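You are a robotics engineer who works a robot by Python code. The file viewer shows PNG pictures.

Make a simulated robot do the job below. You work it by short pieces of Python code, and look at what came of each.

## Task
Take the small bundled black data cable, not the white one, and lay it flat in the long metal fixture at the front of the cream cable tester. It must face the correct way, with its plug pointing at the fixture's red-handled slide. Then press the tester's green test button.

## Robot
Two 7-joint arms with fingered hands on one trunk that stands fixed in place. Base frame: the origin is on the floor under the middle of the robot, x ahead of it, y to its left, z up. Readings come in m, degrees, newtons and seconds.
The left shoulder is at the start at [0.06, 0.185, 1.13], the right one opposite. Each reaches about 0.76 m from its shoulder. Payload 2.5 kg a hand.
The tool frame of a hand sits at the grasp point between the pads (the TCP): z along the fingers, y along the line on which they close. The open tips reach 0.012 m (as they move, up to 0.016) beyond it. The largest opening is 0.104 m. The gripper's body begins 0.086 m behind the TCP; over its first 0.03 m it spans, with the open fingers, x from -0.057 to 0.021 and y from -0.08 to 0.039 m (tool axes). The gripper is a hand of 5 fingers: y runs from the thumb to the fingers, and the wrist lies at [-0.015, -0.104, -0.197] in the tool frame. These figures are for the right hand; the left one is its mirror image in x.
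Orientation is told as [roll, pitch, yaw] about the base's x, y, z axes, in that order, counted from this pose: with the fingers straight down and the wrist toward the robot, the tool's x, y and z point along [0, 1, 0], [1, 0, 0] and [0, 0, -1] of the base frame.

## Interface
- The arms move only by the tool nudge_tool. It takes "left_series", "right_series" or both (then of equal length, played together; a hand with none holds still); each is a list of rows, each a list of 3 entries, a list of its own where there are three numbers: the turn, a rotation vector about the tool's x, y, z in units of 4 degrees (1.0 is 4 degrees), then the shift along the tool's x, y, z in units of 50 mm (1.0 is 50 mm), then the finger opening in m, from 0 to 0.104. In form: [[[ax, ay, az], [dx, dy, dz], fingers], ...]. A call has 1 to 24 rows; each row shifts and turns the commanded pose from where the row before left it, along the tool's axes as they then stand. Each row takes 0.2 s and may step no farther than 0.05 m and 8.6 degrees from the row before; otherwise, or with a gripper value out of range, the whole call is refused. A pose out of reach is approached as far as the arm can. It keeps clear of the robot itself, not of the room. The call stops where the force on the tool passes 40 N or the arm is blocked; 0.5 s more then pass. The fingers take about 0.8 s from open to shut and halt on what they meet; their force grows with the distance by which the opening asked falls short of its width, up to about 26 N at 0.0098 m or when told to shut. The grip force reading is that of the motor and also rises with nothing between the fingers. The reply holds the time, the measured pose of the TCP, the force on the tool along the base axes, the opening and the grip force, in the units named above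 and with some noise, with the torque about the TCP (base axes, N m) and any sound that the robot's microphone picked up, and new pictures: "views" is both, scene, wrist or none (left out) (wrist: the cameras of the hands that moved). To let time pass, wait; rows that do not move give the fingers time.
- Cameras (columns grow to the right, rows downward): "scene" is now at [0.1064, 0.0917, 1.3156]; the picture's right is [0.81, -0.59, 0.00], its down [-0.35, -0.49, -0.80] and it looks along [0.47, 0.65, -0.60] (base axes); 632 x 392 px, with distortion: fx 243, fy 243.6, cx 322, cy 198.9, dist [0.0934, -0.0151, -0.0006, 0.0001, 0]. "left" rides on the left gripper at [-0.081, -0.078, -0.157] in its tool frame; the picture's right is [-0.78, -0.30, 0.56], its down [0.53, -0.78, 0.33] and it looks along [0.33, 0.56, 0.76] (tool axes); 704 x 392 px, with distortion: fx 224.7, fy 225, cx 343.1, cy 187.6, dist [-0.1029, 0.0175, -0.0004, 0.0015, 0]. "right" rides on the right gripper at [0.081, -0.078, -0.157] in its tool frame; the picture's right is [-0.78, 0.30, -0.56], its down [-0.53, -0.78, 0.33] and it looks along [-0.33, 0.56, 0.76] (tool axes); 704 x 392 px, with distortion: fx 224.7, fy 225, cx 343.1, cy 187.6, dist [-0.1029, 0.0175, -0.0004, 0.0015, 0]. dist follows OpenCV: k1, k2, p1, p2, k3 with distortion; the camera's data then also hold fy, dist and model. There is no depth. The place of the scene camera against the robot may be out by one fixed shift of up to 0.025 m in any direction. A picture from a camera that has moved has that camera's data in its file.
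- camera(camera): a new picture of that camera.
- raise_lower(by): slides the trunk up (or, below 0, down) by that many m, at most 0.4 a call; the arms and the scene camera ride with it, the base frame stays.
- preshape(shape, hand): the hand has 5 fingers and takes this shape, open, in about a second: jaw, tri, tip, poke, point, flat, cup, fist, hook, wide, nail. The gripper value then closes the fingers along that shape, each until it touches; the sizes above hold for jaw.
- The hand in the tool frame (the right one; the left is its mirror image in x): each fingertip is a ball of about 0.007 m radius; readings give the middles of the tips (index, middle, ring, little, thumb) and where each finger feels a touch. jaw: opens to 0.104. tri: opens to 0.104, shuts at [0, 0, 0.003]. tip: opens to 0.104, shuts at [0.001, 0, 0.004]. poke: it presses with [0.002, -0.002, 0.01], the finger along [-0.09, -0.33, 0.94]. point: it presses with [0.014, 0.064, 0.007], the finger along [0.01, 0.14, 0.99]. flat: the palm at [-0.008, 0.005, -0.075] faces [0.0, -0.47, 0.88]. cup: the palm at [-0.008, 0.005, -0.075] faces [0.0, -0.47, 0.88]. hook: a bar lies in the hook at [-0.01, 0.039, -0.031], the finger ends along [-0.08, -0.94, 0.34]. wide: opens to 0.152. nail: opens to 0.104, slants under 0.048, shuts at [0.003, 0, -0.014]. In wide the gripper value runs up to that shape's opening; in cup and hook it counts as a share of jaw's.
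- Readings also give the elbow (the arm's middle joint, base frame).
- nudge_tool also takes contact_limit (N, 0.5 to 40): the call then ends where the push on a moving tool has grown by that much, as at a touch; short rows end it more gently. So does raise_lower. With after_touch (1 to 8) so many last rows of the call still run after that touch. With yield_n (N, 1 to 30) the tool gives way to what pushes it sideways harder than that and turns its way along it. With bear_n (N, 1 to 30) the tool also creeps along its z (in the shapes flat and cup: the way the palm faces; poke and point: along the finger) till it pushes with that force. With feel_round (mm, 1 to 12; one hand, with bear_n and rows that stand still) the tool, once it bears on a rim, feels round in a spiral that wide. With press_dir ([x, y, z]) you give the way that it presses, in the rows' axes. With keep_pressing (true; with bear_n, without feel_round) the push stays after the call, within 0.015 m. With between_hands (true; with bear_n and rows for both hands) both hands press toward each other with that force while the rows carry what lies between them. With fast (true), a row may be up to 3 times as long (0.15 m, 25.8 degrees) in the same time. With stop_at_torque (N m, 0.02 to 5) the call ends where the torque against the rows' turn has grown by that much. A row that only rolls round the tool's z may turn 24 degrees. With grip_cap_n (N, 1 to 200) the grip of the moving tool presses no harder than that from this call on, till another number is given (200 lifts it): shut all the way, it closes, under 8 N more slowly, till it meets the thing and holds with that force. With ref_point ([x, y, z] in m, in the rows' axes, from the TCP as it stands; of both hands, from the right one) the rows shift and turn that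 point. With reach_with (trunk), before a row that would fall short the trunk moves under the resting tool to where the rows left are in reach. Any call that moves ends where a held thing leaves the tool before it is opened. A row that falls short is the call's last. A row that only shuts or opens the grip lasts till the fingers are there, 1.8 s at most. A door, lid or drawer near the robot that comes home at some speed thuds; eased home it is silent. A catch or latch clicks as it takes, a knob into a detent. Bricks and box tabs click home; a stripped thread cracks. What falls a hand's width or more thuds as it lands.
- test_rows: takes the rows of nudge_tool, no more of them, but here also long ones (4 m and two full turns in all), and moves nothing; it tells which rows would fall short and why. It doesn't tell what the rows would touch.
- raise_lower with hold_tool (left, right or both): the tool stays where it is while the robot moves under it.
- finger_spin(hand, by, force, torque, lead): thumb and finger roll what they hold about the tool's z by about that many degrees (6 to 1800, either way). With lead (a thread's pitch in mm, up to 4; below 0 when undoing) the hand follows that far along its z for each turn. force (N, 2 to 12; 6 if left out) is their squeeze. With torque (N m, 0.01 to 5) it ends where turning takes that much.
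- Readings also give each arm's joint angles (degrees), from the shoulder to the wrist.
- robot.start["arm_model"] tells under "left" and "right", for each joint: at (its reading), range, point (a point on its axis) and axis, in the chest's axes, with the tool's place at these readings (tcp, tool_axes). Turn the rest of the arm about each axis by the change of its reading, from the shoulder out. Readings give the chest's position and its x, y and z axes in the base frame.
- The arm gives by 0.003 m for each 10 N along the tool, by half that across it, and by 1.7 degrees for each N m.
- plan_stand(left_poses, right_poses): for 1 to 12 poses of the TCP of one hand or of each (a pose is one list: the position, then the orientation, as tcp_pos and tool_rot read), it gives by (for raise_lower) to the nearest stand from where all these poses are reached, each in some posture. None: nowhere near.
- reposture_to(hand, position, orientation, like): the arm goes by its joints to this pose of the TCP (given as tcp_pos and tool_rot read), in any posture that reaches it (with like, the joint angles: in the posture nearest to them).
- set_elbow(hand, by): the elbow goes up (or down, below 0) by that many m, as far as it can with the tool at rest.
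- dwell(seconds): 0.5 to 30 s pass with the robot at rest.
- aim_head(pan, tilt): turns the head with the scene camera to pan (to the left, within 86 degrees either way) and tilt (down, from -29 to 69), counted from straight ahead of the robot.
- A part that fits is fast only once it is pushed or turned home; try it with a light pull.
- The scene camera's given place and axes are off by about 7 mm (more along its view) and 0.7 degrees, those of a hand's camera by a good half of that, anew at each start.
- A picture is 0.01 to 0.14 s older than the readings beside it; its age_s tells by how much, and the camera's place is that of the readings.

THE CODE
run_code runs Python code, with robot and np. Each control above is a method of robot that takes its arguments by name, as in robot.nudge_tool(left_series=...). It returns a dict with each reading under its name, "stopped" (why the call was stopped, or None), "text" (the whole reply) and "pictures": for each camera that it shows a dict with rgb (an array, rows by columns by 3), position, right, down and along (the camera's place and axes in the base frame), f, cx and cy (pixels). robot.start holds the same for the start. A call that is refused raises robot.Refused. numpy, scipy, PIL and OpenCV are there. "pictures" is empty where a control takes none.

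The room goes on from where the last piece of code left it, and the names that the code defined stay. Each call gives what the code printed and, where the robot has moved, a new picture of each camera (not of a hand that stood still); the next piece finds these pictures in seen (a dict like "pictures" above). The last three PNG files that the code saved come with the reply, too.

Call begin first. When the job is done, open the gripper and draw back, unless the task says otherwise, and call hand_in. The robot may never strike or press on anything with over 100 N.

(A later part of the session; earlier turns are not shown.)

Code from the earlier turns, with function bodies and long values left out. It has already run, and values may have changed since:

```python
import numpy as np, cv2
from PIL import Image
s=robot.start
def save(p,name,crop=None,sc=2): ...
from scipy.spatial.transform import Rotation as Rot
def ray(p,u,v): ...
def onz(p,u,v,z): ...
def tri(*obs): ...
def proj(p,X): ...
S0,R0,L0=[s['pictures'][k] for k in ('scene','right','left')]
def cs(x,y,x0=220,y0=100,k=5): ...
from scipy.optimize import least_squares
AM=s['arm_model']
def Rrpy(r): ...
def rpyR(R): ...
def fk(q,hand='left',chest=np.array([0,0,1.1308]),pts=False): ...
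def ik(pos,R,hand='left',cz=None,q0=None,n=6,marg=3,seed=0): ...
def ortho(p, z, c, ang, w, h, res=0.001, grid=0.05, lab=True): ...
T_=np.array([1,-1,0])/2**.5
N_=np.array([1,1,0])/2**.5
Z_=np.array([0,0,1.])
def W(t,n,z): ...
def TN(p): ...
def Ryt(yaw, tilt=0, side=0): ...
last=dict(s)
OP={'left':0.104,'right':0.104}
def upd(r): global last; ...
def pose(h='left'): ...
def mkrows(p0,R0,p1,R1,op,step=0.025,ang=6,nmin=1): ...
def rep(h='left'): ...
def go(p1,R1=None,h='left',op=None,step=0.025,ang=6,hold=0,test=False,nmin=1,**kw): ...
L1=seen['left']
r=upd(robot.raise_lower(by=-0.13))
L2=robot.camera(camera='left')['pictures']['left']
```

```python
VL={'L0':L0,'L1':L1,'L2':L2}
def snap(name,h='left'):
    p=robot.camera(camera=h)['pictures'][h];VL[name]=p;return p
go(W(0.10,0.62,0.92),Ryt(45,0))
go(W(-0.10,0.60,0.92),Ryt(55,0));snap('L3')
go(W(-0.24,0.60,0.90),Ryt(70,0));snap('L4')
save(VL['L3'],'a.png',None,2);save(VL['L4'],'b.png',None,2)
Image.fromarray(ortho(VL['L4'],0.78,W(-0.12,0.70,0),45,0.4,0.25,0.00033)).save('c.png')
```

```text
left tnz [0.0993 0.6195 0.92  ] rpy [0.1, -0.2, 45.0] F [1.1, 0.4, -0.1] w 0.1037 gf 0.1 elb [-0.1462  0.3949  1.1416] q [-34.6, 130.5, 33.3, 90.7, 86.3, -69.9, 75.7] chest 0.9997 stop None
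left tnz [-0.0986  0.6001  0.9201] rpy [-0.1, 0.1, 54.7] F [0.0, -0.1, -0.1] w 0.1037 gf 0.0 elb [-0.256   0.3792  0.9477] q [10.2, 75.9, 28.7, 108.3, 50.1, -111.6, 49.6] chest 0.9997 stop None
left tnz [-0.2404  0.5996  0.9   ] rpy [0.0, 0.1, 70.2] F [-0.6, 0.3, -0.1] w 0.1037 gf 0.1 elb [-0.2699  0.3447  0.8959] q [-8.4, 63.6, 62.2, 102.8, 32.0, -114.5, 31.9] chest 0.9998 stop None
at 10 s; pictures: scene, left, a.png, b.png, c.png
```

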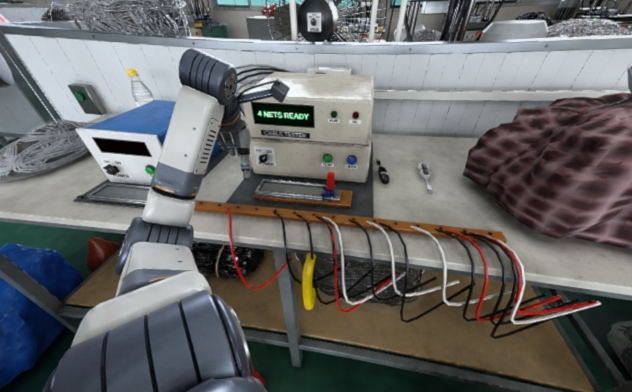

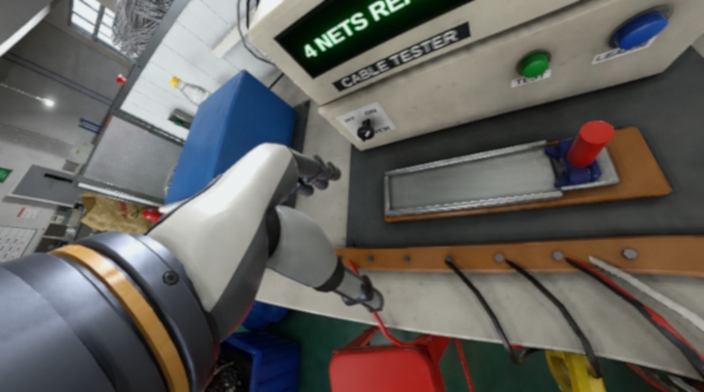

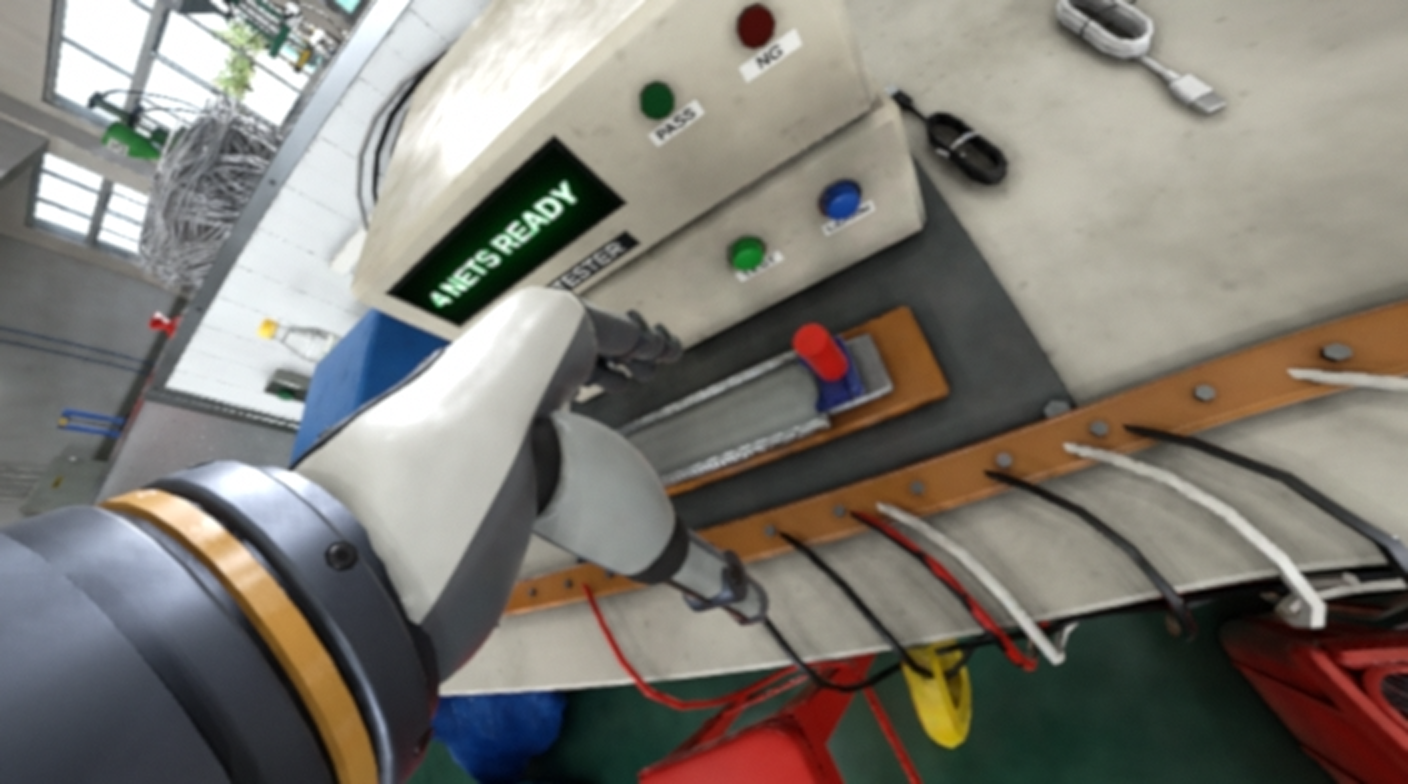

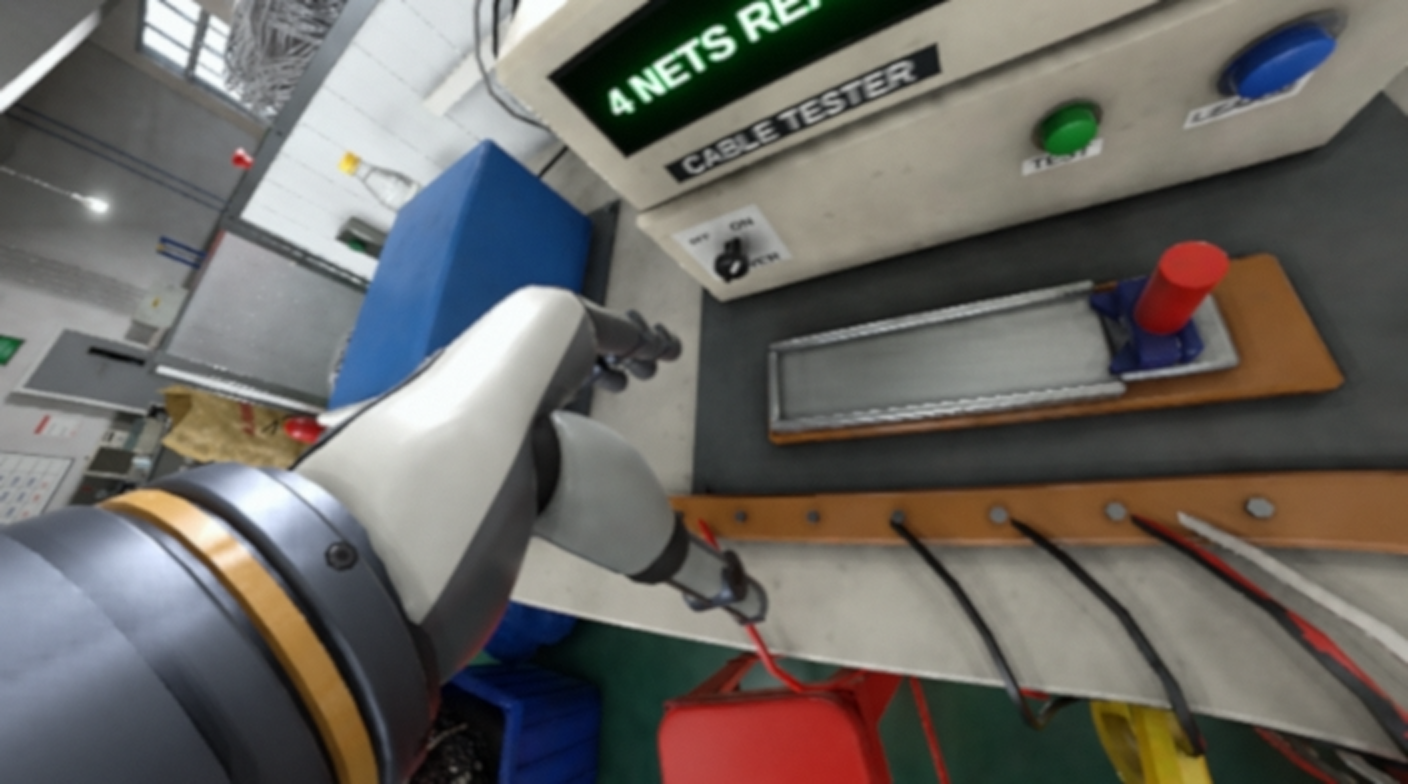

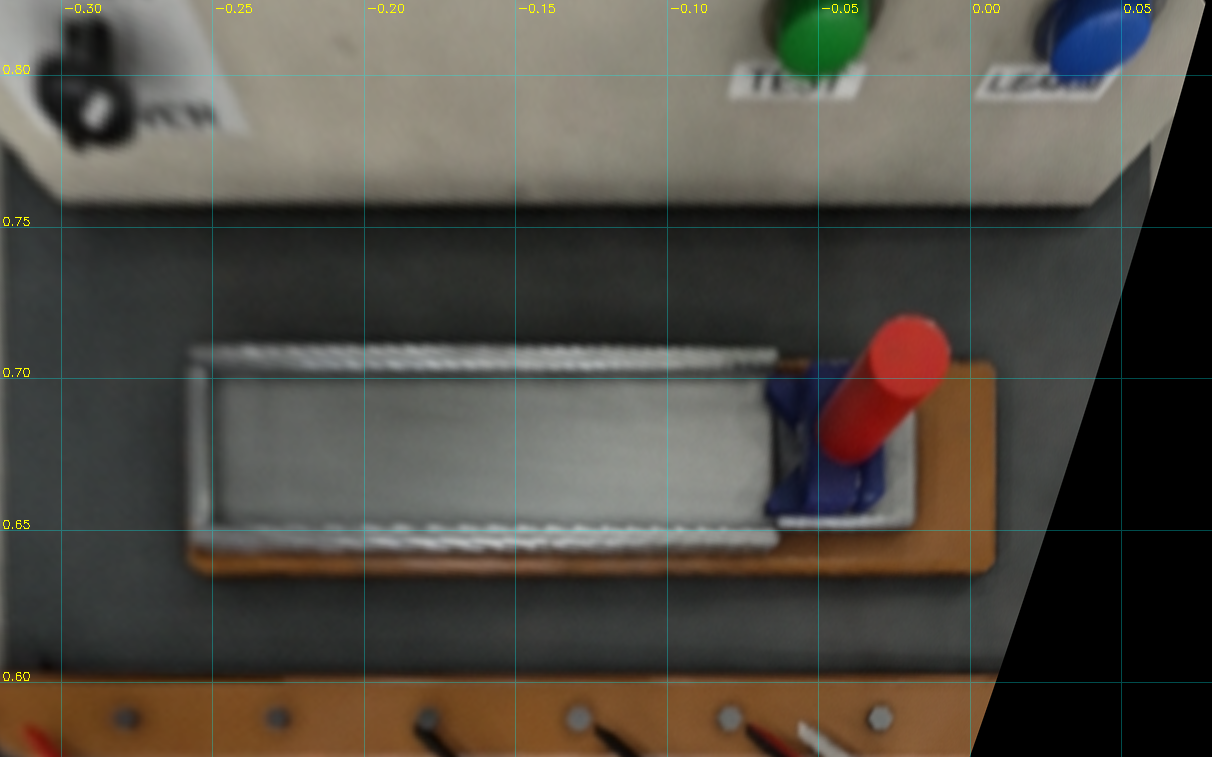

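```python
def h2(x,y,k=2,x0=0,y0=0): return (x0+(x+.5)/k-.5,y0+(y+.5)/k-.5)
def o2(p,x,y,z,c,w,h,res):
    X=W(c[0]+(x-int(w/res)/2)*res,c[1]+(int(h/res)/2-y)*res,z);return tuple(proj(p,X)[0])
oL1=lambda x,y:o2(L1,x,y,0.765,(0,0.75),0.6,0.45,0.0005)
oL2=lambda x,y:o2(L2,x,y,0.765,(0,0.75),0.6,0.45,0.0005)
oL4=lambda x,y:o2(VL['L4'],x,y,0.78,(-0.12,0.70),0.4,0.25,0.00033)
OBS={
'green':{'L3':h2(747,254),'L4':h2(1069,130)},
'blue':{'L3':h2(843,202),'L4':h2(1283,62)},
'red':{'L3':h2(811,342),'L4':h2(1194,267),'L0':cs(395,567,240,80,4)},
'woodBR':{'L3':h2(906,307),'L4':h2(1271,254),'L0':cs(458,480,240,80,4),'L1':oL1(613,522),'L2':oL2(613,522)},
'p7':{'L1':oL1(1145,772),'L2':oL2(1150,774)},
'p6':{'L1':oL1(1042,773),'L2':oL2(1044,774)},
'p5':{'L1':oL1(938,773),'L2':oL2(939,774),'L0':cs(750,231,240,80,4)},
'p4':{'L1':oL1(835,773),'L2':oL2(833,774),'L3':h2(1336,352),'L0':cs(724,317,240,80,4)},
'p3':{'L1':oL1(731,774),'L2':oL2(729,774),'L3':h2(1204,393),'L0':cs(698,411,240,80,4)},
'p2':{'L1':oL1(629,774),'L2':oL2(625,774),'L3':h2(1099,429),'L0':cs(668,508,240,80,4)},
'p1':{'L3':h2(1003,460),'L4':oL4(880,718),'L0':cs(634,607,240,80,4)},
'p0':{'L3':h2(917,488),'L4':oL4(730,718),'L0':cs(602,709,240,80,4)},
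'p-1':{'L3':h2(841,511),'L4':oL4(579,719),'L0':cs(567,816,240,80,4)},
'p-2':{'L3':h2(771,530),'L4':oL4(428,718)},
'p-3':{'L4':oL4(278,718),'L0':cs(494,1026,240,80,4)},
'p-4':{'L4':oL4(126,718),'L0':cs(458,1131,240,80,4)},
'wplug':{'L1':oL1(1060,405),'L2':oL2(1063,405),'L3':h2(1189,88),'L0':cs(501,148,240,80,4)},
'tie':{'L1':oL1(800,296),'L2':oL2(797,289),'L3':h2(962,140),'L0':cs(382,305,240,80,4)},
'metBR':{'L3':h2(872,336),'L1':oL1(536,547),'L2':oL2(527,540)},
'metFR':{'L3':h2(892,387),'L4':h2(1238,364),'L1':oL1(536,641),'L2':oL2(527,637)},
'wallFR':{'L3':h2(828,421),'L4':h2(1125,386),'L1':oL1(438,655),'L2':oL2(425,650)},
'wallBR':{'L4':h2(1092,285),'L1':oL1(415,525)},
'wallBL':{'L4':h2(771,345),'L1':oL1(20,525),'L0':cs(288,943,240,80,4)},
'wallFL':{'L4':h2(771,429),'L0':cs(378,1010,240,80,4)},
}
def corr(p,x):
    C=np.stack([p['right'],p['down'],p['along']],1)
    C2=C@Rot.from_rotvec(x[3:6]).as_matrix()
    q=dict(p);q['position']=p['position']+C@x[:3];q['right'],q['down'],q['along']=C2.T;return q
names=list(OBS)
X0=np.array([tri(*[(VL[v],*uv) for v,uv in OBS[n].items()])[0] for n in names])
def res(x):
    V={k:corr(p,x[:6]) for k,p in VL.items()};o=[]
    for i,n in enumerate(names):
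        for v,uv in OBS[n].items(): o+=list((proj(V[v],x[6+3*i:9+3*i])[0]-uv)/0.6)
    return np.r_[o,x[:3]/0.003,x[3:6]/np.radians(0.35)]
r=least_squares(res,np.r_[np.zeros(6),X0.ravel()],loss='soft_l1',x_scale=0.001)
CL=r.x[:6];print(CL[:3].round(4),np.degrees(CL[3:]).round(2),np.sqrt(np.mean(r.fun**2)))
cov=np.linalg.inv(r.jac.T@r.jac);print(np.sqrt(np.diag(cov))[:6])
PT={}
for i,n in enumerate(names): PT[n]=r.x[6+3*i:9+3*i];print(n,TN(X0[i]),TN(PT[n]))
```

```text
[ 0.0013 -0.0005  0.0023] [-0.17 -0.03 -0.28] 8.418316667873292
[0.00201993 0.0012133  0.00242135 0.00281795 0.00276514 0.00256898]
green [-0.0687  0.7558  0.8481] [-0.0695  0.7578  0.8453]
blue [0.0012 0.754  0.8483] [6.000e-04 7.564e-01 8.457e-01]
red [-0.0479  0.6706  0.8506] [-0.0481  0.6729  0.8462]
woodBR [0.011  0.7101 0.7715] [0.0115 0.7112 0.7689]
p7 [0.2698 0.5868 0.7869] [0.2723 0.5888 0.7795]
p6 [0.2215 0.5893 0.7514] [0.2228 0.5913 0.7462]
p5 [0.1715 0.5873 0.7772] [0.1726 0.5888 0.7735]
p4 [0.1315 0.5831 0.8059] [0.1434 0.5838 0.821 ]
p3 [0.0861 0.583  0.8037] [0.1021 0.5837 0.8179]
p2 [0.0404 0.5832 0.8014] [0.0599 0.5838 0.8153]
p1 [-0.0053  0.5959  0.7416] [0.0271 0.6034 0.6276]
p0 [-0.0605  0.5985  0.7274] [-0.0475  0.6042  0.6183]
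p-1 [-0.12    0.6004  0.7164] [-0.1257  0.6054  0.6017]
p-2 [-0.2063  0.6107  0.5955] [-0.2099  0.606   0.5849]
p-3 [-0.2297  0.5887  0.7728] [-0.2319  0.59    0.7645]
p-4 [-0.2809  0.5887  0.7721] [-0.2841  0.5898  0.7633]
wplug [0.2307 0.7731 0.7648] [0.2314 0.778  0.759 ]
tie [0.1048 0.8164 0.7768] [0.1023 0.8233 0.7698]
metBR [-0.0198  0.6951  0.7808] [-0.0197  0.6962  0.7774]
metFR [-0.02    0.6513  0.7815] [-0.0195  0.6532  0.7784]
wallFR [-0.0653  0.645   0.7837] [-0.0646  0.6463  0.7806]
wallBR [-0.0673  0.7003  0.7937] [-0.0676  0.7018  0.7904]
wallBL [-0.2476  0.7005  0.7943] [-0.249   0.7019  0.7908]
wallFL [-0.257   0.648   0.7735] [-0.2625  0.6515  0.7612]
at 10 s; pictures: none, as the robot has not moved
```

```python
for n in OBS:
    if n[0]=='p':OBS[n].pop('L3',None)
for n,uv in zip(['p5','p4','p3','p2','p1','p0','p-1'],[(1336,352),(1204,393),(1099,429),(1003,460),(917,488),(841,511),(771,530)]): OBS[n]['L3']=h2(*uv)
OBS.pop('p-2');names=list(OBS)
X0=np.array([tri(*[(VL[v],*uv) for v,uv in OBS[n].items()])[0] for n in names])
r=least_squares(res,np.r_[np.zeros(6),X0.ravel()],loss='soft_l1',x_scale=0.001)
CL=r.x[:6];print(CL[:3].round(4),np.degrees(CL[3:]).round(2),np.sqrt(np.mean(r.fun**2)))
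cov=np.linalg.inv(r.jac.T@r.jac);print(np.sqrt(np.diag(cov))[:6])
PT={}
for i,n in enumerate(names):
    PT[n]=r.x[6+3*i:9+3*i];print(n,TN(X0[i]),TN(PT[n]),{v:(proj(corr(VL[v],CL),PT[n])[0]-uv).round(1).tolist() for v,uv in OBS[n].items()})
```

```text
[-0.0002  0.0035  0.0034] [-0.21  0.38 -0.05] 0.9705466079031893
[0.00167065 0.0012402  0.00214479 0.00257765 0.00240494 0.00223836]
green [-0.0687  0.7558  0.8481] [-0.0701  0.7524  0.8446] {'L3': [-0.1, -0.2], 'L4': [0.0, 0.2]}
blue [0.0012 0.754  0.8483] [-7.000e-04  7.502e-01  8.458e-01] {'L3': [-0.2, -0.3], 'L4': [0.1, 0.2]}
red [-0.0479  0.6706  0.8506] [-0.0497  0.6674  0.8468] {'L3': [-0.4, -0.3], 'L4': [0.0, 0.0], 'L0': [1.3, -0.1]}
woodBR [0.011  0.7101 0.7715] [0.011  0.7068 0.768 ] {'L3': [1.9, -1.8], 'L4': [-1.1, -0.9], 'L0': [1.3, -1.3], 'L1': [0.6, 0.9], 'L2': [-0.6, 0.9]}
p7 [0.2698 0.5868 0.7869] [0.2682 0.5852 0.7817] {'L1': [0.7, 0.6], 'L2': [-0.3, -0.3]}
p6 [0.2215 0.5893 0.7514] [0.2198 0.5861 0.7686] {'L1': [0.2, -0.1], 'L2': [-0.1, 0.1]}
p5 [0.1713 0.588  0.7761] [0.1696 0.586  0.772 ] {'L1': [0.4, -0.2], 'L2': [-0.4, -0.1], 'L0': [0.2, -0.6], 'L3': [0.0, 0.5]}
p4 [0.1215 0.5877 0.7771] [0.1194 0.586  0.7721] {'L1': [0.1, -0.1], 'L2': [-0.2, -0.2], 'L0': [0.1, 0.1], 'L3': [0.1, 0.2]}
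p3 [0.0715 0.5874 0.7765] [0.0694 0.5859 0.7713] {'L1': [0.4, -0.4], 'L2': [-0.2, 0.2], 'L0': [-0.3, 0.0], 'L3': [0.0, 0.2]}
p2 [0.0214 0.5877 0.7759] [0.0191 0.5861 0.7702] {'L1': [0.2, -0.5], 'L2': [-0.2, 0.0], 'L0': [-0.2, 0.3], 'L3': [0.3, 0.4]}
p1 [-0.0284  0.588   0.7774] [-0.0306  0.5848  0.7777] {'L4': [-0.1, 0.1], 'L0': [-0.4, -0.2], 'L3': [0.2, 0.0]}
p0 [-0.0779  0.5882  0.7755] [-0.0794  0.5851  0.7746] {'L4': [-0.1, 0.0], 'L0': [-0.2, -0.2], 'L3': [0.1, 0.1]}
p-1 [-0.1286  0.5882  0.7756] [-0.1296  0.5849  0.7745] {'L4': [-0.1, -0.2], 'L0': [-0.1, -0.4], 'L3': [0.1, 0.7]}
p-3 [-0.2297  0.5887  0.7728] [-0.2295  0.585   0.7737] {'L4': [0.0, -0.0], 'L0': [-0.0, 0.0]}
p-4 [-0.2809  0.5887  0.7721] [-0.2804  0.5851  0.7721] {'L4': [0.2, -0.0], 'L0': [-0.1, 0.2]}
wplug [0.2307 0.7731 0.7648] [0.2293 0.7718 0.7592] {'L1': [0.1, -0.6], 'L2': [-0.2, 0.2], 'L3': [0.1, 0.2], 'L0': [-0.0, -0.3]}
tie [0.1048 0.8164 0.7768] [0.1014 0.8189 0.7679] {'L1': [-0.1, 0.0], 'L2': [0.2, 0.2], 'L3': [0.4, -0.2], 'L0': [-2.4, 1.4]}
metBR [-0.0198  0.6951  0.7808] [-0.0207  0.6933  0.7757] {'L3': [-0.4, -1.2], 'L1': [0.7, 0.0], 'L2': [-0.0, 0.8]}
metFR [-0.02    0.6513  0.7815] [-0.02    0.6488  0.7778] {'L3': [1.8, 0.4], 'L4': [-0.2, -0.2], 'L1': [0.4, -0.4], 'L2': [-0.7, 0.1]}
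wallFR [-0.0653  0.645   0.7837] [-0.0651  0.6425  0.7799] {'L3': [2.4, -0.3], 'L4': [-0.3, 1.4], 'L1': [0.1, -0.9], 'L2': [-1.1, -0.1]}
wallBR [-0.0673  0.7003  0.7937] [-0.0678  0.6977  0.7888] {'L4': [-0.1, -0.3], 'L1': [0.3, 0.6]}
wallBL [-0.2476  0.7005  0.7943] [-0.2508  0.6996  0.7871] {'L4': [0.4, 0.2], 'L1': [0.1, -0.1], 'L0': [-0.8, 0.4]}
wallFL [-0.257   0.648   0.7735] [-0.257   0.6435  0.7734] {'L4': [0.5, -0.1], 'L0': [-0.2, 0.8]}
at 10 s; pictures: none, as the robot has not moved
```

```python
go(W(-0.05,0.60,0.93),Ryt(50,0))
go(W(0.14,0.65,0.88),Ryt(45,5))
SH={}
for sh in ('tip','poke','point'):
    r=upd(robot.preshape(shape=sh,hand='left'))
    print(sh,r['left_fingertips'],r['left_gripper_width'])
    SH[sh]=(robot.camera(camera='left')['pictures']['left'],robot.camera(camera='scene')['pictures']['scene'],r['left_fingertips'])
ims=[]
for sh in SH:
    a=cv2.resize(SH[sh][0]['rgb'][110:330,220:440],None,fx=2,fy=2,interpolation=cv2.INTER_CUBIC)
    b=cv2.resize(SH[sh][1]['rgb'][100:210,360:470],None,fx=4,fy=4,interpolation=cv2.INTER_CUBIC)
    ims.append(np.vstack([a,b]))
Image.fromarray(np.hstack(ims)).save('a.png')
```

```text
left tnz [-0.0513  0.6031  0.9295] rpy [0.1, 0.0, 50.2] F [-0.2, -0.2, 0.5] w 0.1037 gf 0.0 elb [-0.2633  0.3781  1.0269] q [-8.2, 93.9, 32.3, 106.3, 66.5, -96.2, 61.2] chest 1.0006 stop None
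left tnz [0.143  0.6488 0.8768] rpy [-0.2, -4.9, 44.7] F [0.6, -1.1, 0.3] w 0.1037 gf 0.0 elb [-0.1008  0.4142  1.1199] q [-48.3, 135.7, 37.8, 84.5, 78.0, -63.6, 83.4] chest 1.0006 stop None
tip [[-0.0004, 0.0584, 0.0017], [0.0085, -0.0028, -0.042], [0.025, -0.0067, -0.0526], [0.0375, -0.0095, -0.057], [-0.0004, -0.0587, 0.0019]] 0.0976
poke [[-0.0015, 0.007, 0.0047], [0.0085, -0.0028, -0.042], [0.025, -0.0067, -0.0526], [0.0382, -0.0083, -0.0562], [-0.0113, -0.0002, -0.0379]] 0.0
point [[-0.0137, 0.0601, 0.0024], [0.0104, -0.009, -0.0527], [0.0243, -0.0102, -0.0572], [0.0375, -0.0108, -0.0599], [-0.0187, 0.0332, -0.026]] 0.0
at 18 s; pictures: scene, left, a.png
```

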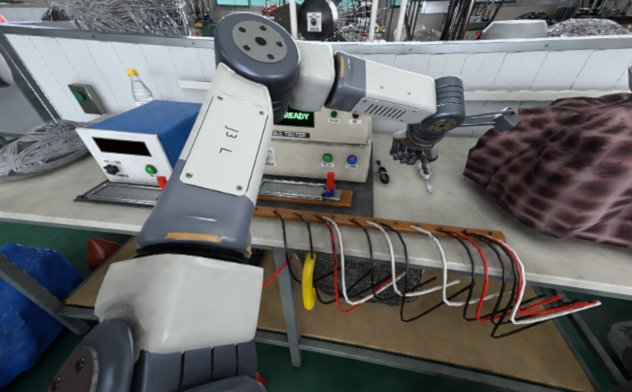

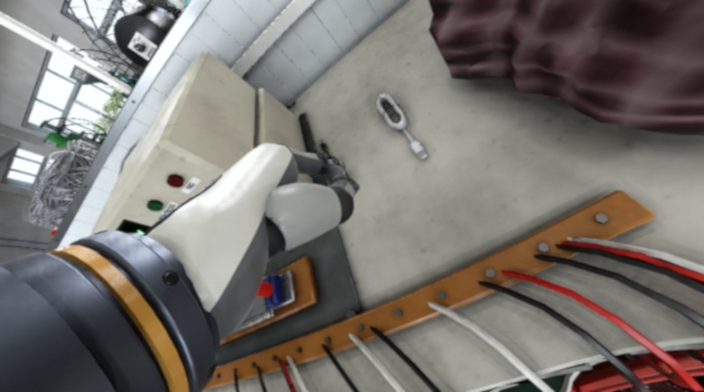

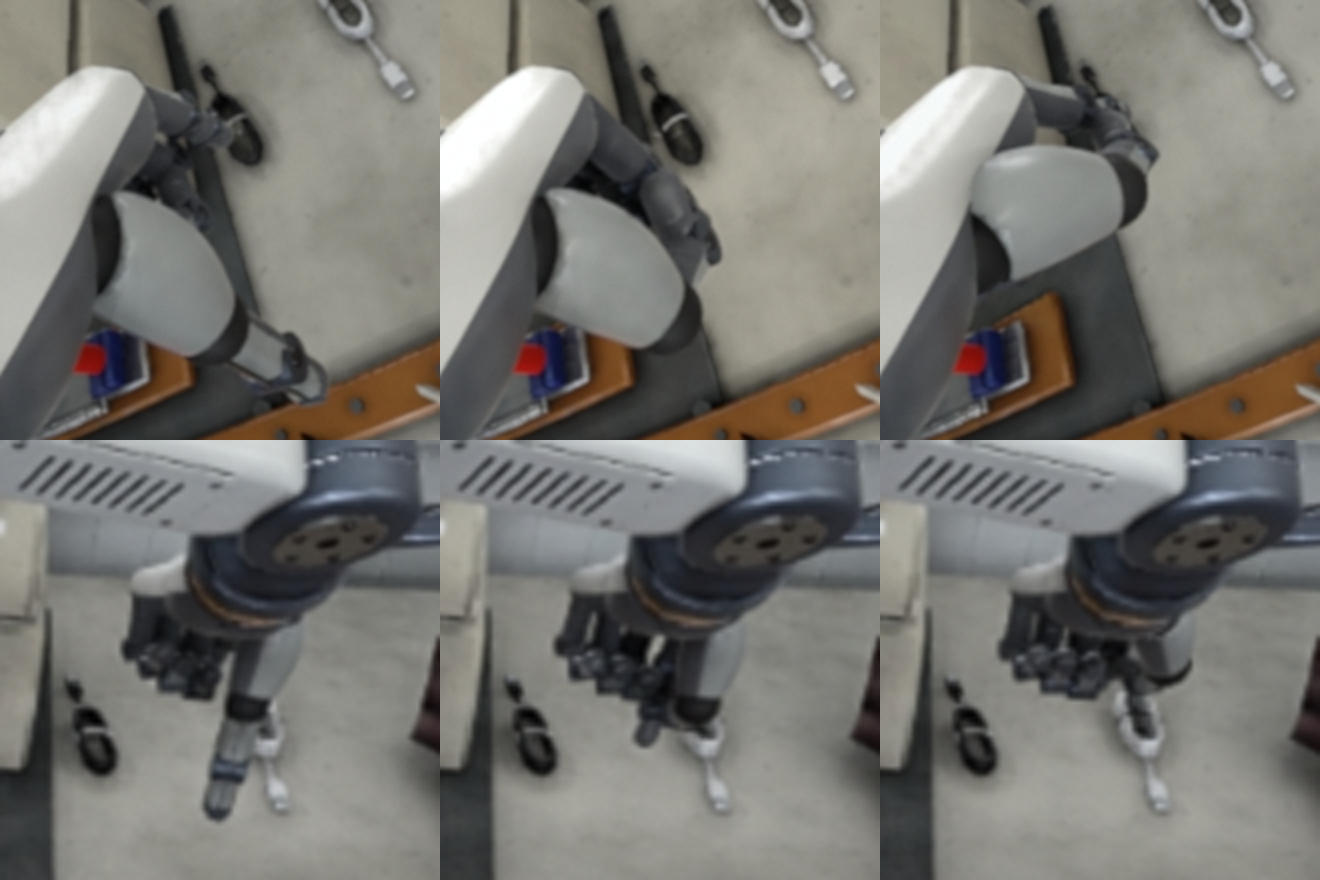

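```python
upd(robot.preshape(shape='poke',hand='left'));OP['left']=0.0
def tip(i=0,h='left'):
    p,R=pose(h);return p+R@np.array(last[h+'_fingertips'][i])
def gotip(P,R=None,i=0,**kw):
    if R is None:R=pose()[1]
    return go(P-R@np.array(last['left_fingertips'][i]),R,**kw)
Rp=Ryt(52,22,-15)
print(rpyR(Rp))
print(robot.plan_stand(left_poses=[list(W(0.104,0.79,0.765))+list(rpyR(Rp)),list(W(0.13,0.65,0.765))+list(rpyR(Rp))])['text'])
upd(robot.raise_lower(by=-0.04))
gotip(W(0.14,0.70,0.79),Rp)
r=gotip(W(0.14,0.70,0.75),Rp,step=0.002,contact_limit=1.5)
print(r['text']);print(TN(tip()))
```

```text
[ 15. -22.  52.]
by: None
left tnz [0.1389 0.694  0.799 ] rpy [13.6, -20.0, 51.6] F [0.6, -0.5, 0.2] w 0.0 gf 0.2 elb [-0.0281  0.4239  1.0421] q [-67.0, 146.8, 42.4, 70.8, 60.5, -75.5, 93.9] chest 0.9629 stop None
left tnz [0.1365 0.6928 0.7934] rpy [13.5, -20.5, 51.5] F [0.6, 0.8, 0.7] w 0.0 gf 0.0 elb [-0.031   0.4254  1.0379] q [-67.3, 146.5, 41.7, 72.0, 59.4, -75.3, 95.5] chest 0.9627 stop None
clock: 23.4
left_tcp_pos: [0.5864, 0.3934, 0.7934]
left_tool_rot: [13.5, -20.5, 51.5]
left_force: [0.6, 0.8, 0.7]
left_ft_torque: [0.0, 0.05, 0.02]
left_gripper_width: 0.0
left_grasp_force: 0.0
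left_shape: poke
left_fingertips: [[-0.0016, -0.0003, 0.0033], [0.009, -0.0038, -0.0463], [0.0253, -0.007, -0.0548], [0.0377, -0.0085, -0.0613], [-0.0063, -0.0033, -0.0408]]
left_joint angles: [-67.3, 146.5, 41.7, 72.0, 59.4, -75.3, 95.5]
left_elbow: [0.2789, 0.3227, 1.0379]
left hand out of reach, approached as far as the arm can: row 4 (row 4: joint 1, 2 at its end (1 is at the shoulder); short by 0.004 m and 0.0 degrees)
right_tcp_pos: [0.5387, 0.0292, 0.9177]
right_tool_rot: [0.0, 0.0, 0.0]
right_force: [0.3, 0.2, 1.0]
right_ft_torque: [0.0, -0.01, 0.02]
right_gripper_width: 0.1036
right_grasp_force: 0.0
right_shape: jaw
right_fingertips: [[0.0061, 0.0576, 0.0032], [-0.0104, 0.0585, 0.0036], [-0.0281, 0.0588, -0.0001], [-0.0434, 0.0566, -0.0185], [-0.0005, -0.0598, 0.0018]]
right_joint angles: [82.5, -4.5, -40.8, 72.9, 26.9, -110.2, 43.4]
right_elbow: [0.3279, -0.1504, 0.9399]
left joints allow a turn about the tool's z of: [100.0, 0.0]
trunk travel left (down, up): [-0.355, 0.585]
chest position: [0.0007, -0.0002, 0.9627]
chest axes: [[1.0, 0.0, 0.0], [0.0, 1.0, 0.0], [0.0, 0.0, 1.0]]
head pan, tilt: [54.1, 37.2]
[0.1371 0.6939 0.7899]
at 23 s; pictures: scene, right, left
```

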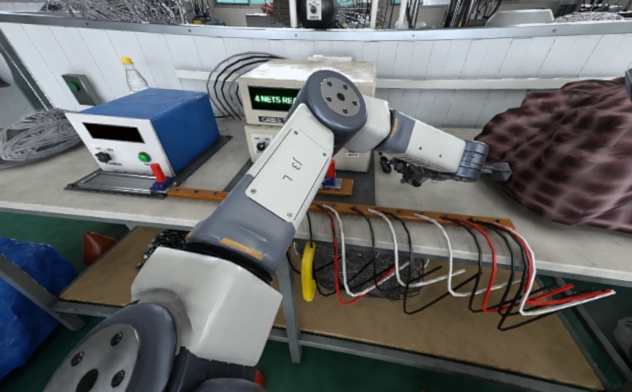

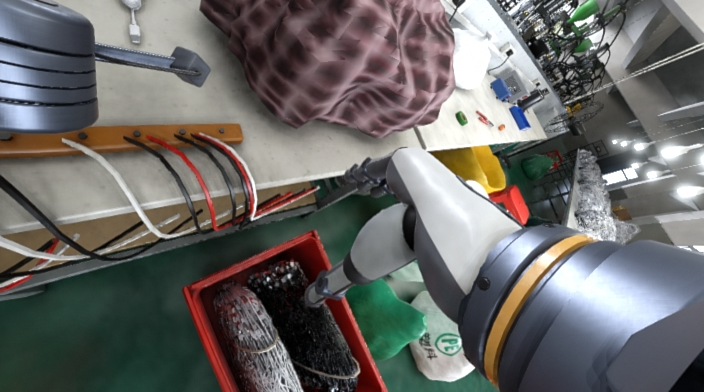

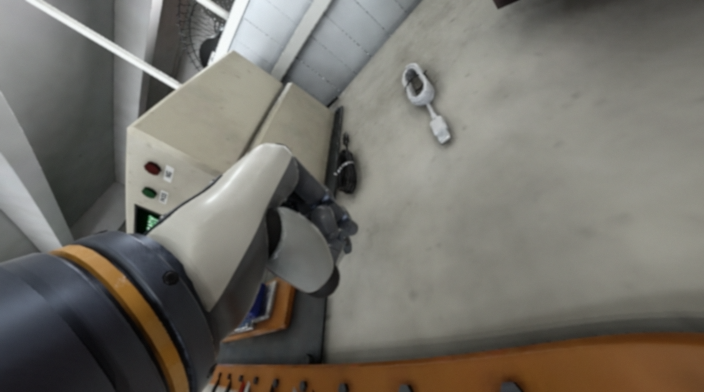

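```python
def ikb(pos,R,cz,hand='left',n=12,seed=0,q0=None):
    # all distinct solutions, pushed away from the limits
    m=AM[hand];lo=np.array(m['range'])[:,0];hi=np.array(m['range'])[:,1]
    rng=np.random.default_rng(seed);out=[]
    for k in range(n):
        q=rng.uniform(lo,hi) if (q0 is None or k>0) else np.clip(q0,lo+.1,hi-.1)
        def f(x):
            p,Rt=fk(x,hand,np.array([0,0,cz]))
            mg=np.minimum(x-lo,hi-x)
            return np.r_[(p-pos)*1000,Rot.from_matrix(Rt@R.T).as_rotvec()*200,np.maximum(0,25-mg)*0.02]
        r=least_squares(f,q,bounds=(lo,hi),max_nfev=80)
        if np.linalg.norm(r.fun[:6])<2: out.append((round(float(np.minimum(r.x-lo,hi-r.x).min()),1),r.x.round(0).tolist(),TN(fk(r.x,hand,np.array([0,0,cz]),True)[2][3]).round(2).tolist()))
    out.sort(key=lambda a:-a[0]);return out
def wd(P,R,cz):
    w=P+R@np.array([0.015,-0.104,-0.197]);return round(float(np.linalg.norm(w-np.array([0.06,0.185,cz]))),3),TN(w)
for a in [(52,22,-15),(45,25,-10),(45,30,-10),(40,30,-15),(45,35,-10)]:
    R=Ryt(*a);P=W(0.104,0.79,0.765)
    print(a,wd(P,R,0.96))
    for o in ikb(P,R,0.96,n=8)[:3]:print('  ',o)
```

```text
(52, 22, -15) (0.52, array([0.1608, 0.6265, 0.9061]))
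   (30.8, [68.0, 21.0, -14.0, 33.0, -31.0, -66.0, 47.0], [0.02, 0.41, 0.88])
   (25.3, [92.0, 2.0, 121.0, 33.0, 4.0, 36.0, -124.0], [0.08, 0.38, 0.96])
   (25.0, [88.0, 32.0, -106.0, 33.0, -139.0, 64.0, -109.0], [-0.01, 0.43, 0.95])
(45, 25, -10) (0.492, array([0.1234, 0.6127, 0.8992]))
   (45.4, [55.0, 22.0, -2.0, 54.0, -27.0, -62.0, 35.0], [-0.01, 0.4, 0.83])
   (25.0, [97.0, 42.0, -122.0, 54.0, 42.0, -56.0, 84.0], [-0.06, 0.44, 0.97])
   (25.0, [96.0, 43.0, -120.0, 54.0, -139.0, 56.0, -96.0], [-0.06, 0.44, 0.97])
(45, 30, -10) (0.484, array([0.1234, 0.6016, 0.8833]))
   (43.7, [50.0, 21.0, 1.0, 58.0, -33.0, -58.0, 38.0], [-0.01, 0.39, 0.81])
   (24.1, [51.0, 15.0, 11.0, 58.0, 140.0, 55.0, -148.0], [0.01, 0.38, 0.81])
   (18.9, [97.0, 43.0, -125.0, 58.0, -145.0, 57.0, -87.0], [-0.06, 0.44, 0.97])
(40, 30, -15) (0.484, array([0.124 , 0.6004, 0.8812]))
   (45.6, [50.0, 23.0, -3.0, 58.0, -31.0, -58.0, 35.0], [-0.02, 0.39, 0.82])
   (17.9, [96.0, -5.0, 124.0, 58.0, -43.0, 7.0, -83.0], [0.11, 0.36, 0.98])
   (17.9, [96.0, -5.0, 124.0, 58.0, -43.0, 7.0, -83.0], [0.11, 0.36, 0.98])
(45, 35, -10) (0.479, array([0.1234, 0.592 , 0.8664]))
   (42.8, [47.0, 20.0, 1.0, 60.0, -38.0, -55.0, 42.0], [-0.01, 0.38, 0.8])
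   (16.5, [95.0, -6.0, 125.0, 60.0, -77.0, 11.0, -42.0], [0.11, 0.35, 0.97])
   (15.6, [94.0, -7.0, 121.0, 60.0, -71.0, 9.0, -45.0], [0.12, 0.35, 0.97])
at 23 s; pictures: none, as the robot has not moved
```

```python
upd(robot.raise_lower(by=0.15));rep()
go(W(0.08,0.62,0.96),Ryt(45,22,-5))
r=upd(robot.set_elbow(hand='left',by=-0.25));print(r['text']);rep()
```

```text
left tnz [0.1356 0.6936 0.9424] rpy [13.5, -20.5, 51.5] F [0.8, -1.1, 1.5] w 0.0 gf 0.0 elb [-0.0293  0.4246  1.1884] q [-66.5, 146.8, 40.6, 72.2, 60.2, -74.8, 95.7] chest 1.1096 stop None
left tnz [0.0827 0.6184 0.9617] rpy [5.0, -22.0, 44.7] F [-0.1, 0.4, -1.0] w 0.0 gf 0.0 elb [-0.1535  0.4146  1.2093] q [-45.9, 123.8, 33.3, 113.3, 44.5, -79.0, 106.4] chest 1.1096 stop None
clock: 28.0
left_tcp_pos: [0.496, 0.3792, 0.9619]
left_tool_rot: [5.2, -21.9, 44.8]
left_force: [-0.2, 0.3, -1.2]
left_ft_torque: [-0.03, -0.01, -0.01]
left_gripper_width: 0.0
left_grasp_force: 0.2
left_shape: poke
left_fingertips: [[-0.0016, -0.0003, 0.0033], [0.009, -0.0038, -0.0463], [0.0253, -0.007, -0.0548], [0.0377, -0.0085, -0.0613], [-0.0063, -0.0033, -0.0408]]
left_joint angles: [-64.5, 114.9, 59.1, 113.1, 37.9, -87.9, 95.8]
left_elbow: [0.1831, 0.4239, 1.1498]
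left hand out of reach, approached as far as the arm can: row 1
right_tcp_pos: [0.5379, 0.0287, 1.0667]
right_tool_rot: [0.0, 0.0, 0.0]
right_force: [-0.8, 0.2, -0.6]
right_ft_torque: [-0.01, -0.03, 0.02]
right_gripper_width: 0.1036
right_grasp_force: 0.1
right_shape: jaw
right_fingertips: [[0.0061, 0.0576, 0.0032], [-0.0104, 0.0585, 0.0036], [-0.0281, 0.0588, -0.0001], [-0.0434, 0.0566, -0.0185], [-0.0005, -0.0598, 0.0018]]
right_joint angles: [83.4, -4.6, -40.6, 72.2, 27.2, -110.4, 43.3]
right_elbow: [0.3285, -0.1505, 1.0913]
trunk travel left (down, up): [-0.505, 0.435]
chest position: [-0.0008, 0.0004, 1.1073]
chest axes: [[1.0, 0.0, 0.0], [0.0, 1.0, -0.0001], [0.0, 0.0001, 1.0]]
head pan, tilt: [54.1, 37.2]
left tnz [0.0826 0.6189 0.9619] rpy [5.2, -21.9, 44.8] F [-0.2, 0.3, -1.2] w 0.0 gf 0.2 elb [-0.1703  0.4292  1.1498] q [-64.5, 114.9, 59.1, 113.1, 37.9, -87.9, 95.8] chest 1.1073 stop None
at 28 s; pictures: scene, right, left
```

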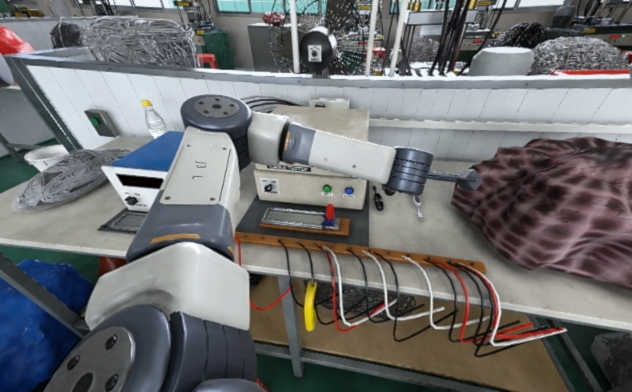

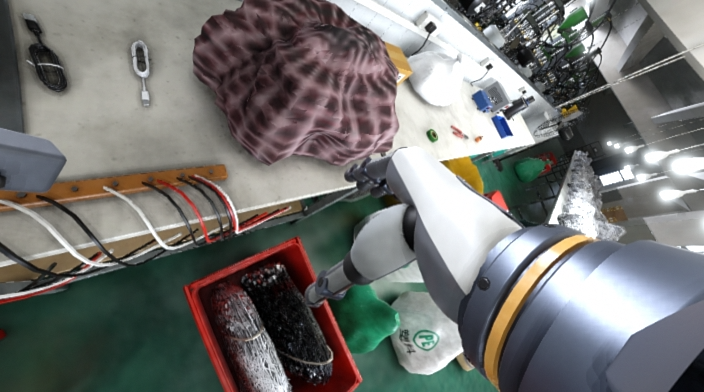

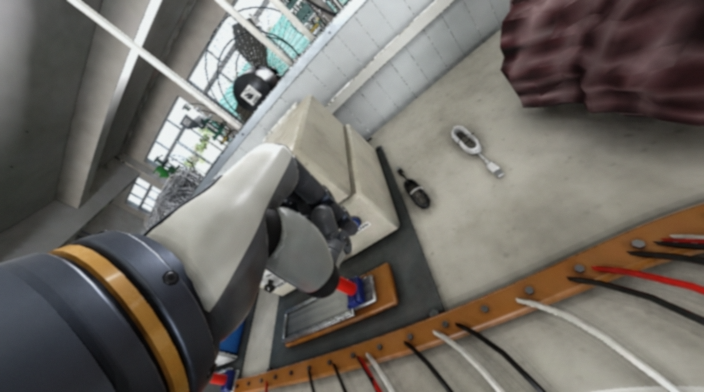

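```python
upd(robot.raise_lower(by=0.14));rep()
cz=last['chest position'][2]
Pt=W(0.06,0.66,cz-0.15);Rt=Ryt(45,25,-5)
sol=ikb(Pt,Rt,cz,q0=[40,25,0,90,-20,-80,35],n=1);print(sol)
qa=np.array(last['left_joint angles']);qb=np.array(sol[0][1])
for a in np.linspace(0,1,9):
    p,R,P=fk(qa+(qb-qa)*a,chest=np.array([0,0,cz]),pts=True);print(TN(p),TN(P[3]))
try:
    r=upd(robot.reposture_to(hand='left',position=[float(x) for x in Pt],orientation=[float(x) for x in rpyR(Rt)],like=sol[0][1]));rep()
except robot.Refused as e: print(e)
```

```text
left tnz [0.0813 0.6193 1.1007] rpy [5.3, -21.9, 44.8] F [0.2, 0.6, 0.0] w 0.0 gf 0.0 elb [-0.1732  0.4265  1.2918] q [-67.3, 114.3, 61.8, 113.1, 36.8, -88.4, 95.3] chest 1.2502 stop None
[(28.5, [32.0, 14.0, 13.0, 108.0, -25.0, -87.0, 16.0], [-0.03, 0.33, 1.04])]
[0.0818 0.6198 1.1015] [-0.1717  0.4276  1.2906]
[-0.007   0.6683  1.1542] [-0.2271  0.4035  1.2819]
[-0.0931  0.6876  1.1757] [-0.2671  0.3766  1.25  ]
[-0.158   0.6884  1.1645] [-0.2848  0.3529  1.2007]
[-0.1877  0.682   1.1298] [-0.2761  0.3366  1.1436]
[-0.1751  0.6761  1.0882] [-0.2408  0.3292  1.0898]
[-0.1222  0.6728  1.0588] [-0.1827  0.329   1.0499]
[-0.0389  0.6692  1.0579] [-0.1087  0.3318  1.0318]
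[0.0592 0.6579 1.0952] [-0.0282  0.332   1.0393]
left tnz [0.0608 0.6587 1.1004] rpy [5.2, -25.0, 44.8] F [-0.1, -0.9, 0.7] w 0.0 gf 0.0 elb [-0.1678  0.4086  1.1385] q [37.3, 56.3, -24.2, 108.0, 7.7, -93.2, 59.3] chest 1.2498 stop None
at 34 s; pictures: scene, right, left
```

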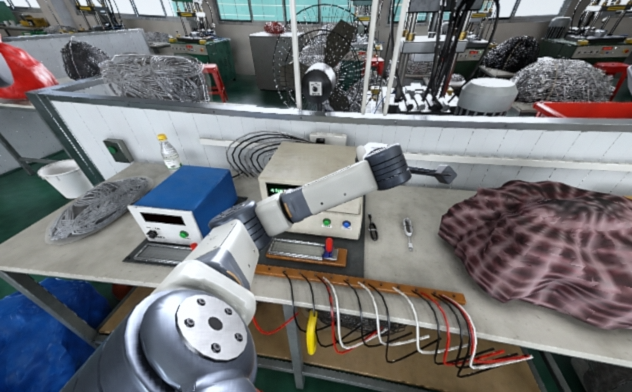

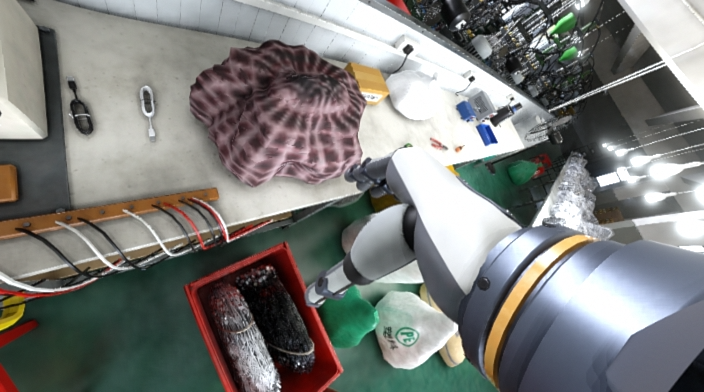

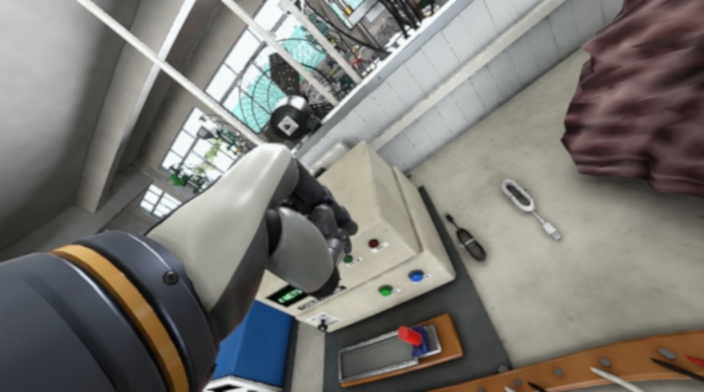

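```python
Rp=Ryt(45,25,-12)
gotip(W(0.14,0.70,1.08),Rp)
upd(robot.raise_lower(by=-0.25));rep()
gotip(W(0.14,0.70,0.78),Rp)
r=gotip(W(0.14,0.70,0.745),Rp,step=0.002,contact_limit=2)
print(r['text']);print(TN(tip()))
```

```text
left tnz [0.1395 0.7007 1.0852] rpy [11.9, -25.2, 45.2] F [0.0, -0.5, 0.1] w 0.0 gf 0.0 elb [-0.0577  0.418   1.1392] q [56.0, 36.9, -38.7, 79.2, -5.2, -90.4, 55.3] chest 1.2501 stop None
left tnz [0.1398 0.7008 0.8346] rpy [11.7, -25.2, 45.1] F [-0.1, -0.4, 0.7] w 0.0 gf 0.1 elb [-0.0585  0.4189  0.8887] q [55.6, 36.9, -38.4, 79.3, -5.2, -90.0, 55.4] chest 1.0022 stop None
left tnz [0.1392 0.6974 0.7822] rpy [12.2, -25.1, 45.0] F [-0.1, -0.5, 0.3] w 0.0 gf 0.2 elb [-0.063   0.4084  0.8696] q [49.7, 35.9, -39.3, 77.5, -8.3, -86.0, 60.6] chest 1.0022 stop None
left tnz [0.1387 0.6986 0.7696] rpy [12.1, -24.6, 45.1] F [-0.5, -0.3, 0.7] w 0.0 gf 0.0 elb [-0.066   0.4062  0.8609] q [48.9, 35.4, -39.3, 75.7, -8.6, -84.2, 61.5] chest 1.0021 stop stopped in row 10 (left hand): the force on the tool changed by as much as was asked; the commanded pose now lies on the row's line, as far along as the tool got
clock: 42.6
left_tcp_pos: [0.5921, 0.3959, 0.7696]
left_tool_rot: [12.1, -24.6, 45.1]
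left_force: [-0.5, -0.3, 0.7]
left_ft_torque: [0.01, -0.01, 0.02]
left_gripper_width: 0.0
left_grasp_force: 0.0
left_shape: poke
left_fingertips: [[-0.0013, 0.0008, 0.0029], [0.009, -0.0038, -0.0463], [0.0253, -0.007, -0.0548], [0.0377, -0.0085, -0.0613], [-0.0063, -0.0033, -0.0408]]
left_touch: [[-0.0043, 0.0017, 0.0103], -, -, -, -]
left_joint angles: [48.9, 35.4, -39.3, 75.7, -8.6, -84.2, 61.5]
left_elbow: [0.2405, 0.3339, 0.8609]
right_tcp_pos: [0.5384, 0.0295, 0.9576]
right_tool_rot: [0.0, 0.0, 0.0]
right_force: [-0.5, -0.3, 0.6]
right_ft_torque: [0.0, 0.03, 0.0]
right_gripper_width: 0.1036
right_grasp_force: 0.2
right_shape: jaw
right_fingertips: [[0.0061, 0.0576, 0.0032], [-0.0104, 0.0585, 0.0036], [-0.0281, 0.0588, -0.0001], [-0.0434, 0.0566, -0.0185], [-0.0005, -0.0598, 0.0018]]
right_joint angles: [82.6, -4.5, -40.7, 72.7, 26.9, -110.2, 43.4]
right_elbow: [0.3305, -0.1521, 0.9825]
left joints allow a turn about the tool's z of: [110.0, -50.0]
trunk travel left (down, up): [-0.397, 0.543]
chest position: [-0.0004, 0.0005, 1.0021]
chest axes: [[1.0, 0.0, 0.0001], [0.0, 1.0, 0.0001], [-0.0001, -0.0001, 1.0]]
head pan, tilt: [54.1, 37.2]
stopped in row 10 (left hand): the force on the tool changed by as much as was asked; the commanded pose now lies on the row's line, as far along as the tool got
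[0.1394 0.7006 0.7671]
at 43 s; pictures: scene, right, left
```

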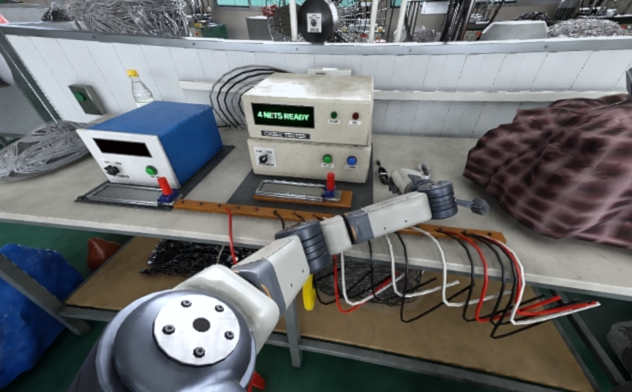

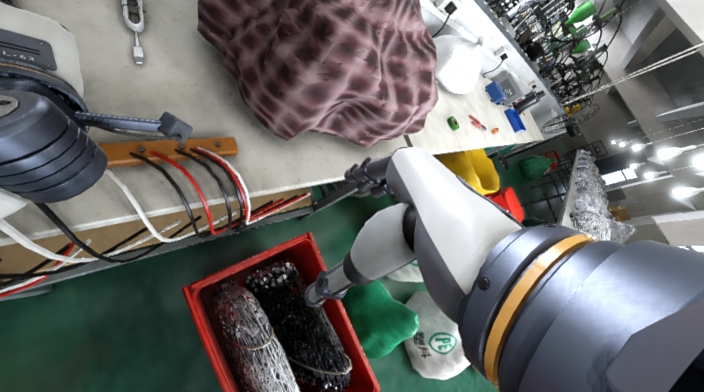

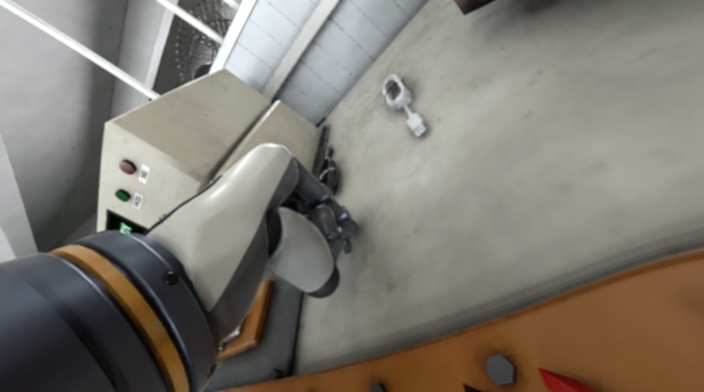

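```python
p,R=pose();print('touch',TN(p+R@np.array([-0.0043,0.0017,0.0103])))
gotip(W(0.14,0.70,0.81),Rp)
gotip(W(0.10,0.70,0.84),Ryt(55,10,0));snap('L5')
def res(x):
    V={k:corr(p,x[:6]) for k,p in VL.items()};o=[]
    for i,n in enumerate(names):
        for v,uv in OBS[n].items(): o+=list((proj(V[v],x[6+3*i:9+3*i])[0]-uv)/(1.0 if n[0]!='p' else 0.5))
    i=names.index('wplug');o.append((x[8+3*i]-0.766)/0.0005)
    return np.r_[o,x[:3]/0.003,x[3:6]/np.radians(0.35)]
r=least_squares(res,np.r_[np.zeros(6),X0.ravel()],loss='soft_l1',x_scale=0.001)
CL=r.x[:6];print(CL[:3].round(4),np.degrees(CL[3:]).round(2),np.sqrt(np.mean(r.fun**2)))
for i,n in enumerate(names):
    PT[n]=r.x[6+3*i:9+3*i];print(n,TN(PT[n]))
ims=[ortho(corr(VL[k],CL),0.768,W(0.1,0.84,0),45,0.1,0.2,0.00025,0.02) for k in ('L1','L3','L5')]+[ortho(R0,0.768,W(0.1,0.84,0),45,0.1,0.2,0.00025,0.02)]
im=np.hstack(ims);Image.fromarray((255*(im/255.)**0.6).astype(np.uint8)).save('a.png')
```

```text
touch [0.1408 0.7047 0.7603]
left tnz [0.1372 0.6973 0.8111] rpy [11.8, -25.1, 45.1] F [0.4, 0.3, 0.6] w 0.0 gf 0.1 elb [-0.0657  0.4156  0.875 ] q [51.8, 36.7, -37.4, 80.0, -7.0, -88.6, 57.1] chest 1.0021 stop None
left tnz [0.0995 0.699  0.8432] rpy [0.0, -9.8, 54.9] F [0.4, 0.1, 0.1] w 0.0 gf 0.2 elb [-0.0765  0.422   0.8981] q [55.6, 40.3, -23.9, 78.6, 8.7, -95.7, 52.6] chest 1.0021 stop None
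[-0.0028  0.0038  0.0011] [-0.07  0.6   0.01] 0.6941604957183841
green [-0.0698  0.751   0.8481]
blue [-6.000e-04  7.484e-01  8.498e-01]
red [-0.0498  0.666   0.8506]
woodBR [0.0114 0.7054 0.7714]
p7 [0.268  0.5835 0.7819]
p6 [0.219  0.5842 0.7746]
p5 [0.1691 0.5844 0.7763]
p4 [0.1191 0.5846 0.7759]
p3 [0.0692 0.5847 0.7748]
p2 [0.0189 0.5852 0.7734]
p1 [-0.0309  0.5835  0.7818]
p0 [-0.0795  0.584   0.7785]
p-1 [-0.1296  0.5839  0.7782]
p-3 [-0.229   0.5842  0.7782]
p-4 [-0.2794  0.5844  0.7767]
wplug [0.2283 0.7676 0.7659]
tie [0.1021 0.8167 0.7716]
metBR [-0.0207  0.6924  0.7783]
metFR [-0.0198  0.6477  0.7809]
wallFR [-0.0649  0.6418  0.7828]
wallBR [-0.0674  0.6968  0.7916]
wallBL [-0.2509  0.6997  0.7887]
wallFL [-0.256   0.6424  0.778 ]
at 45 s; pictures: scene, left, a.png
```

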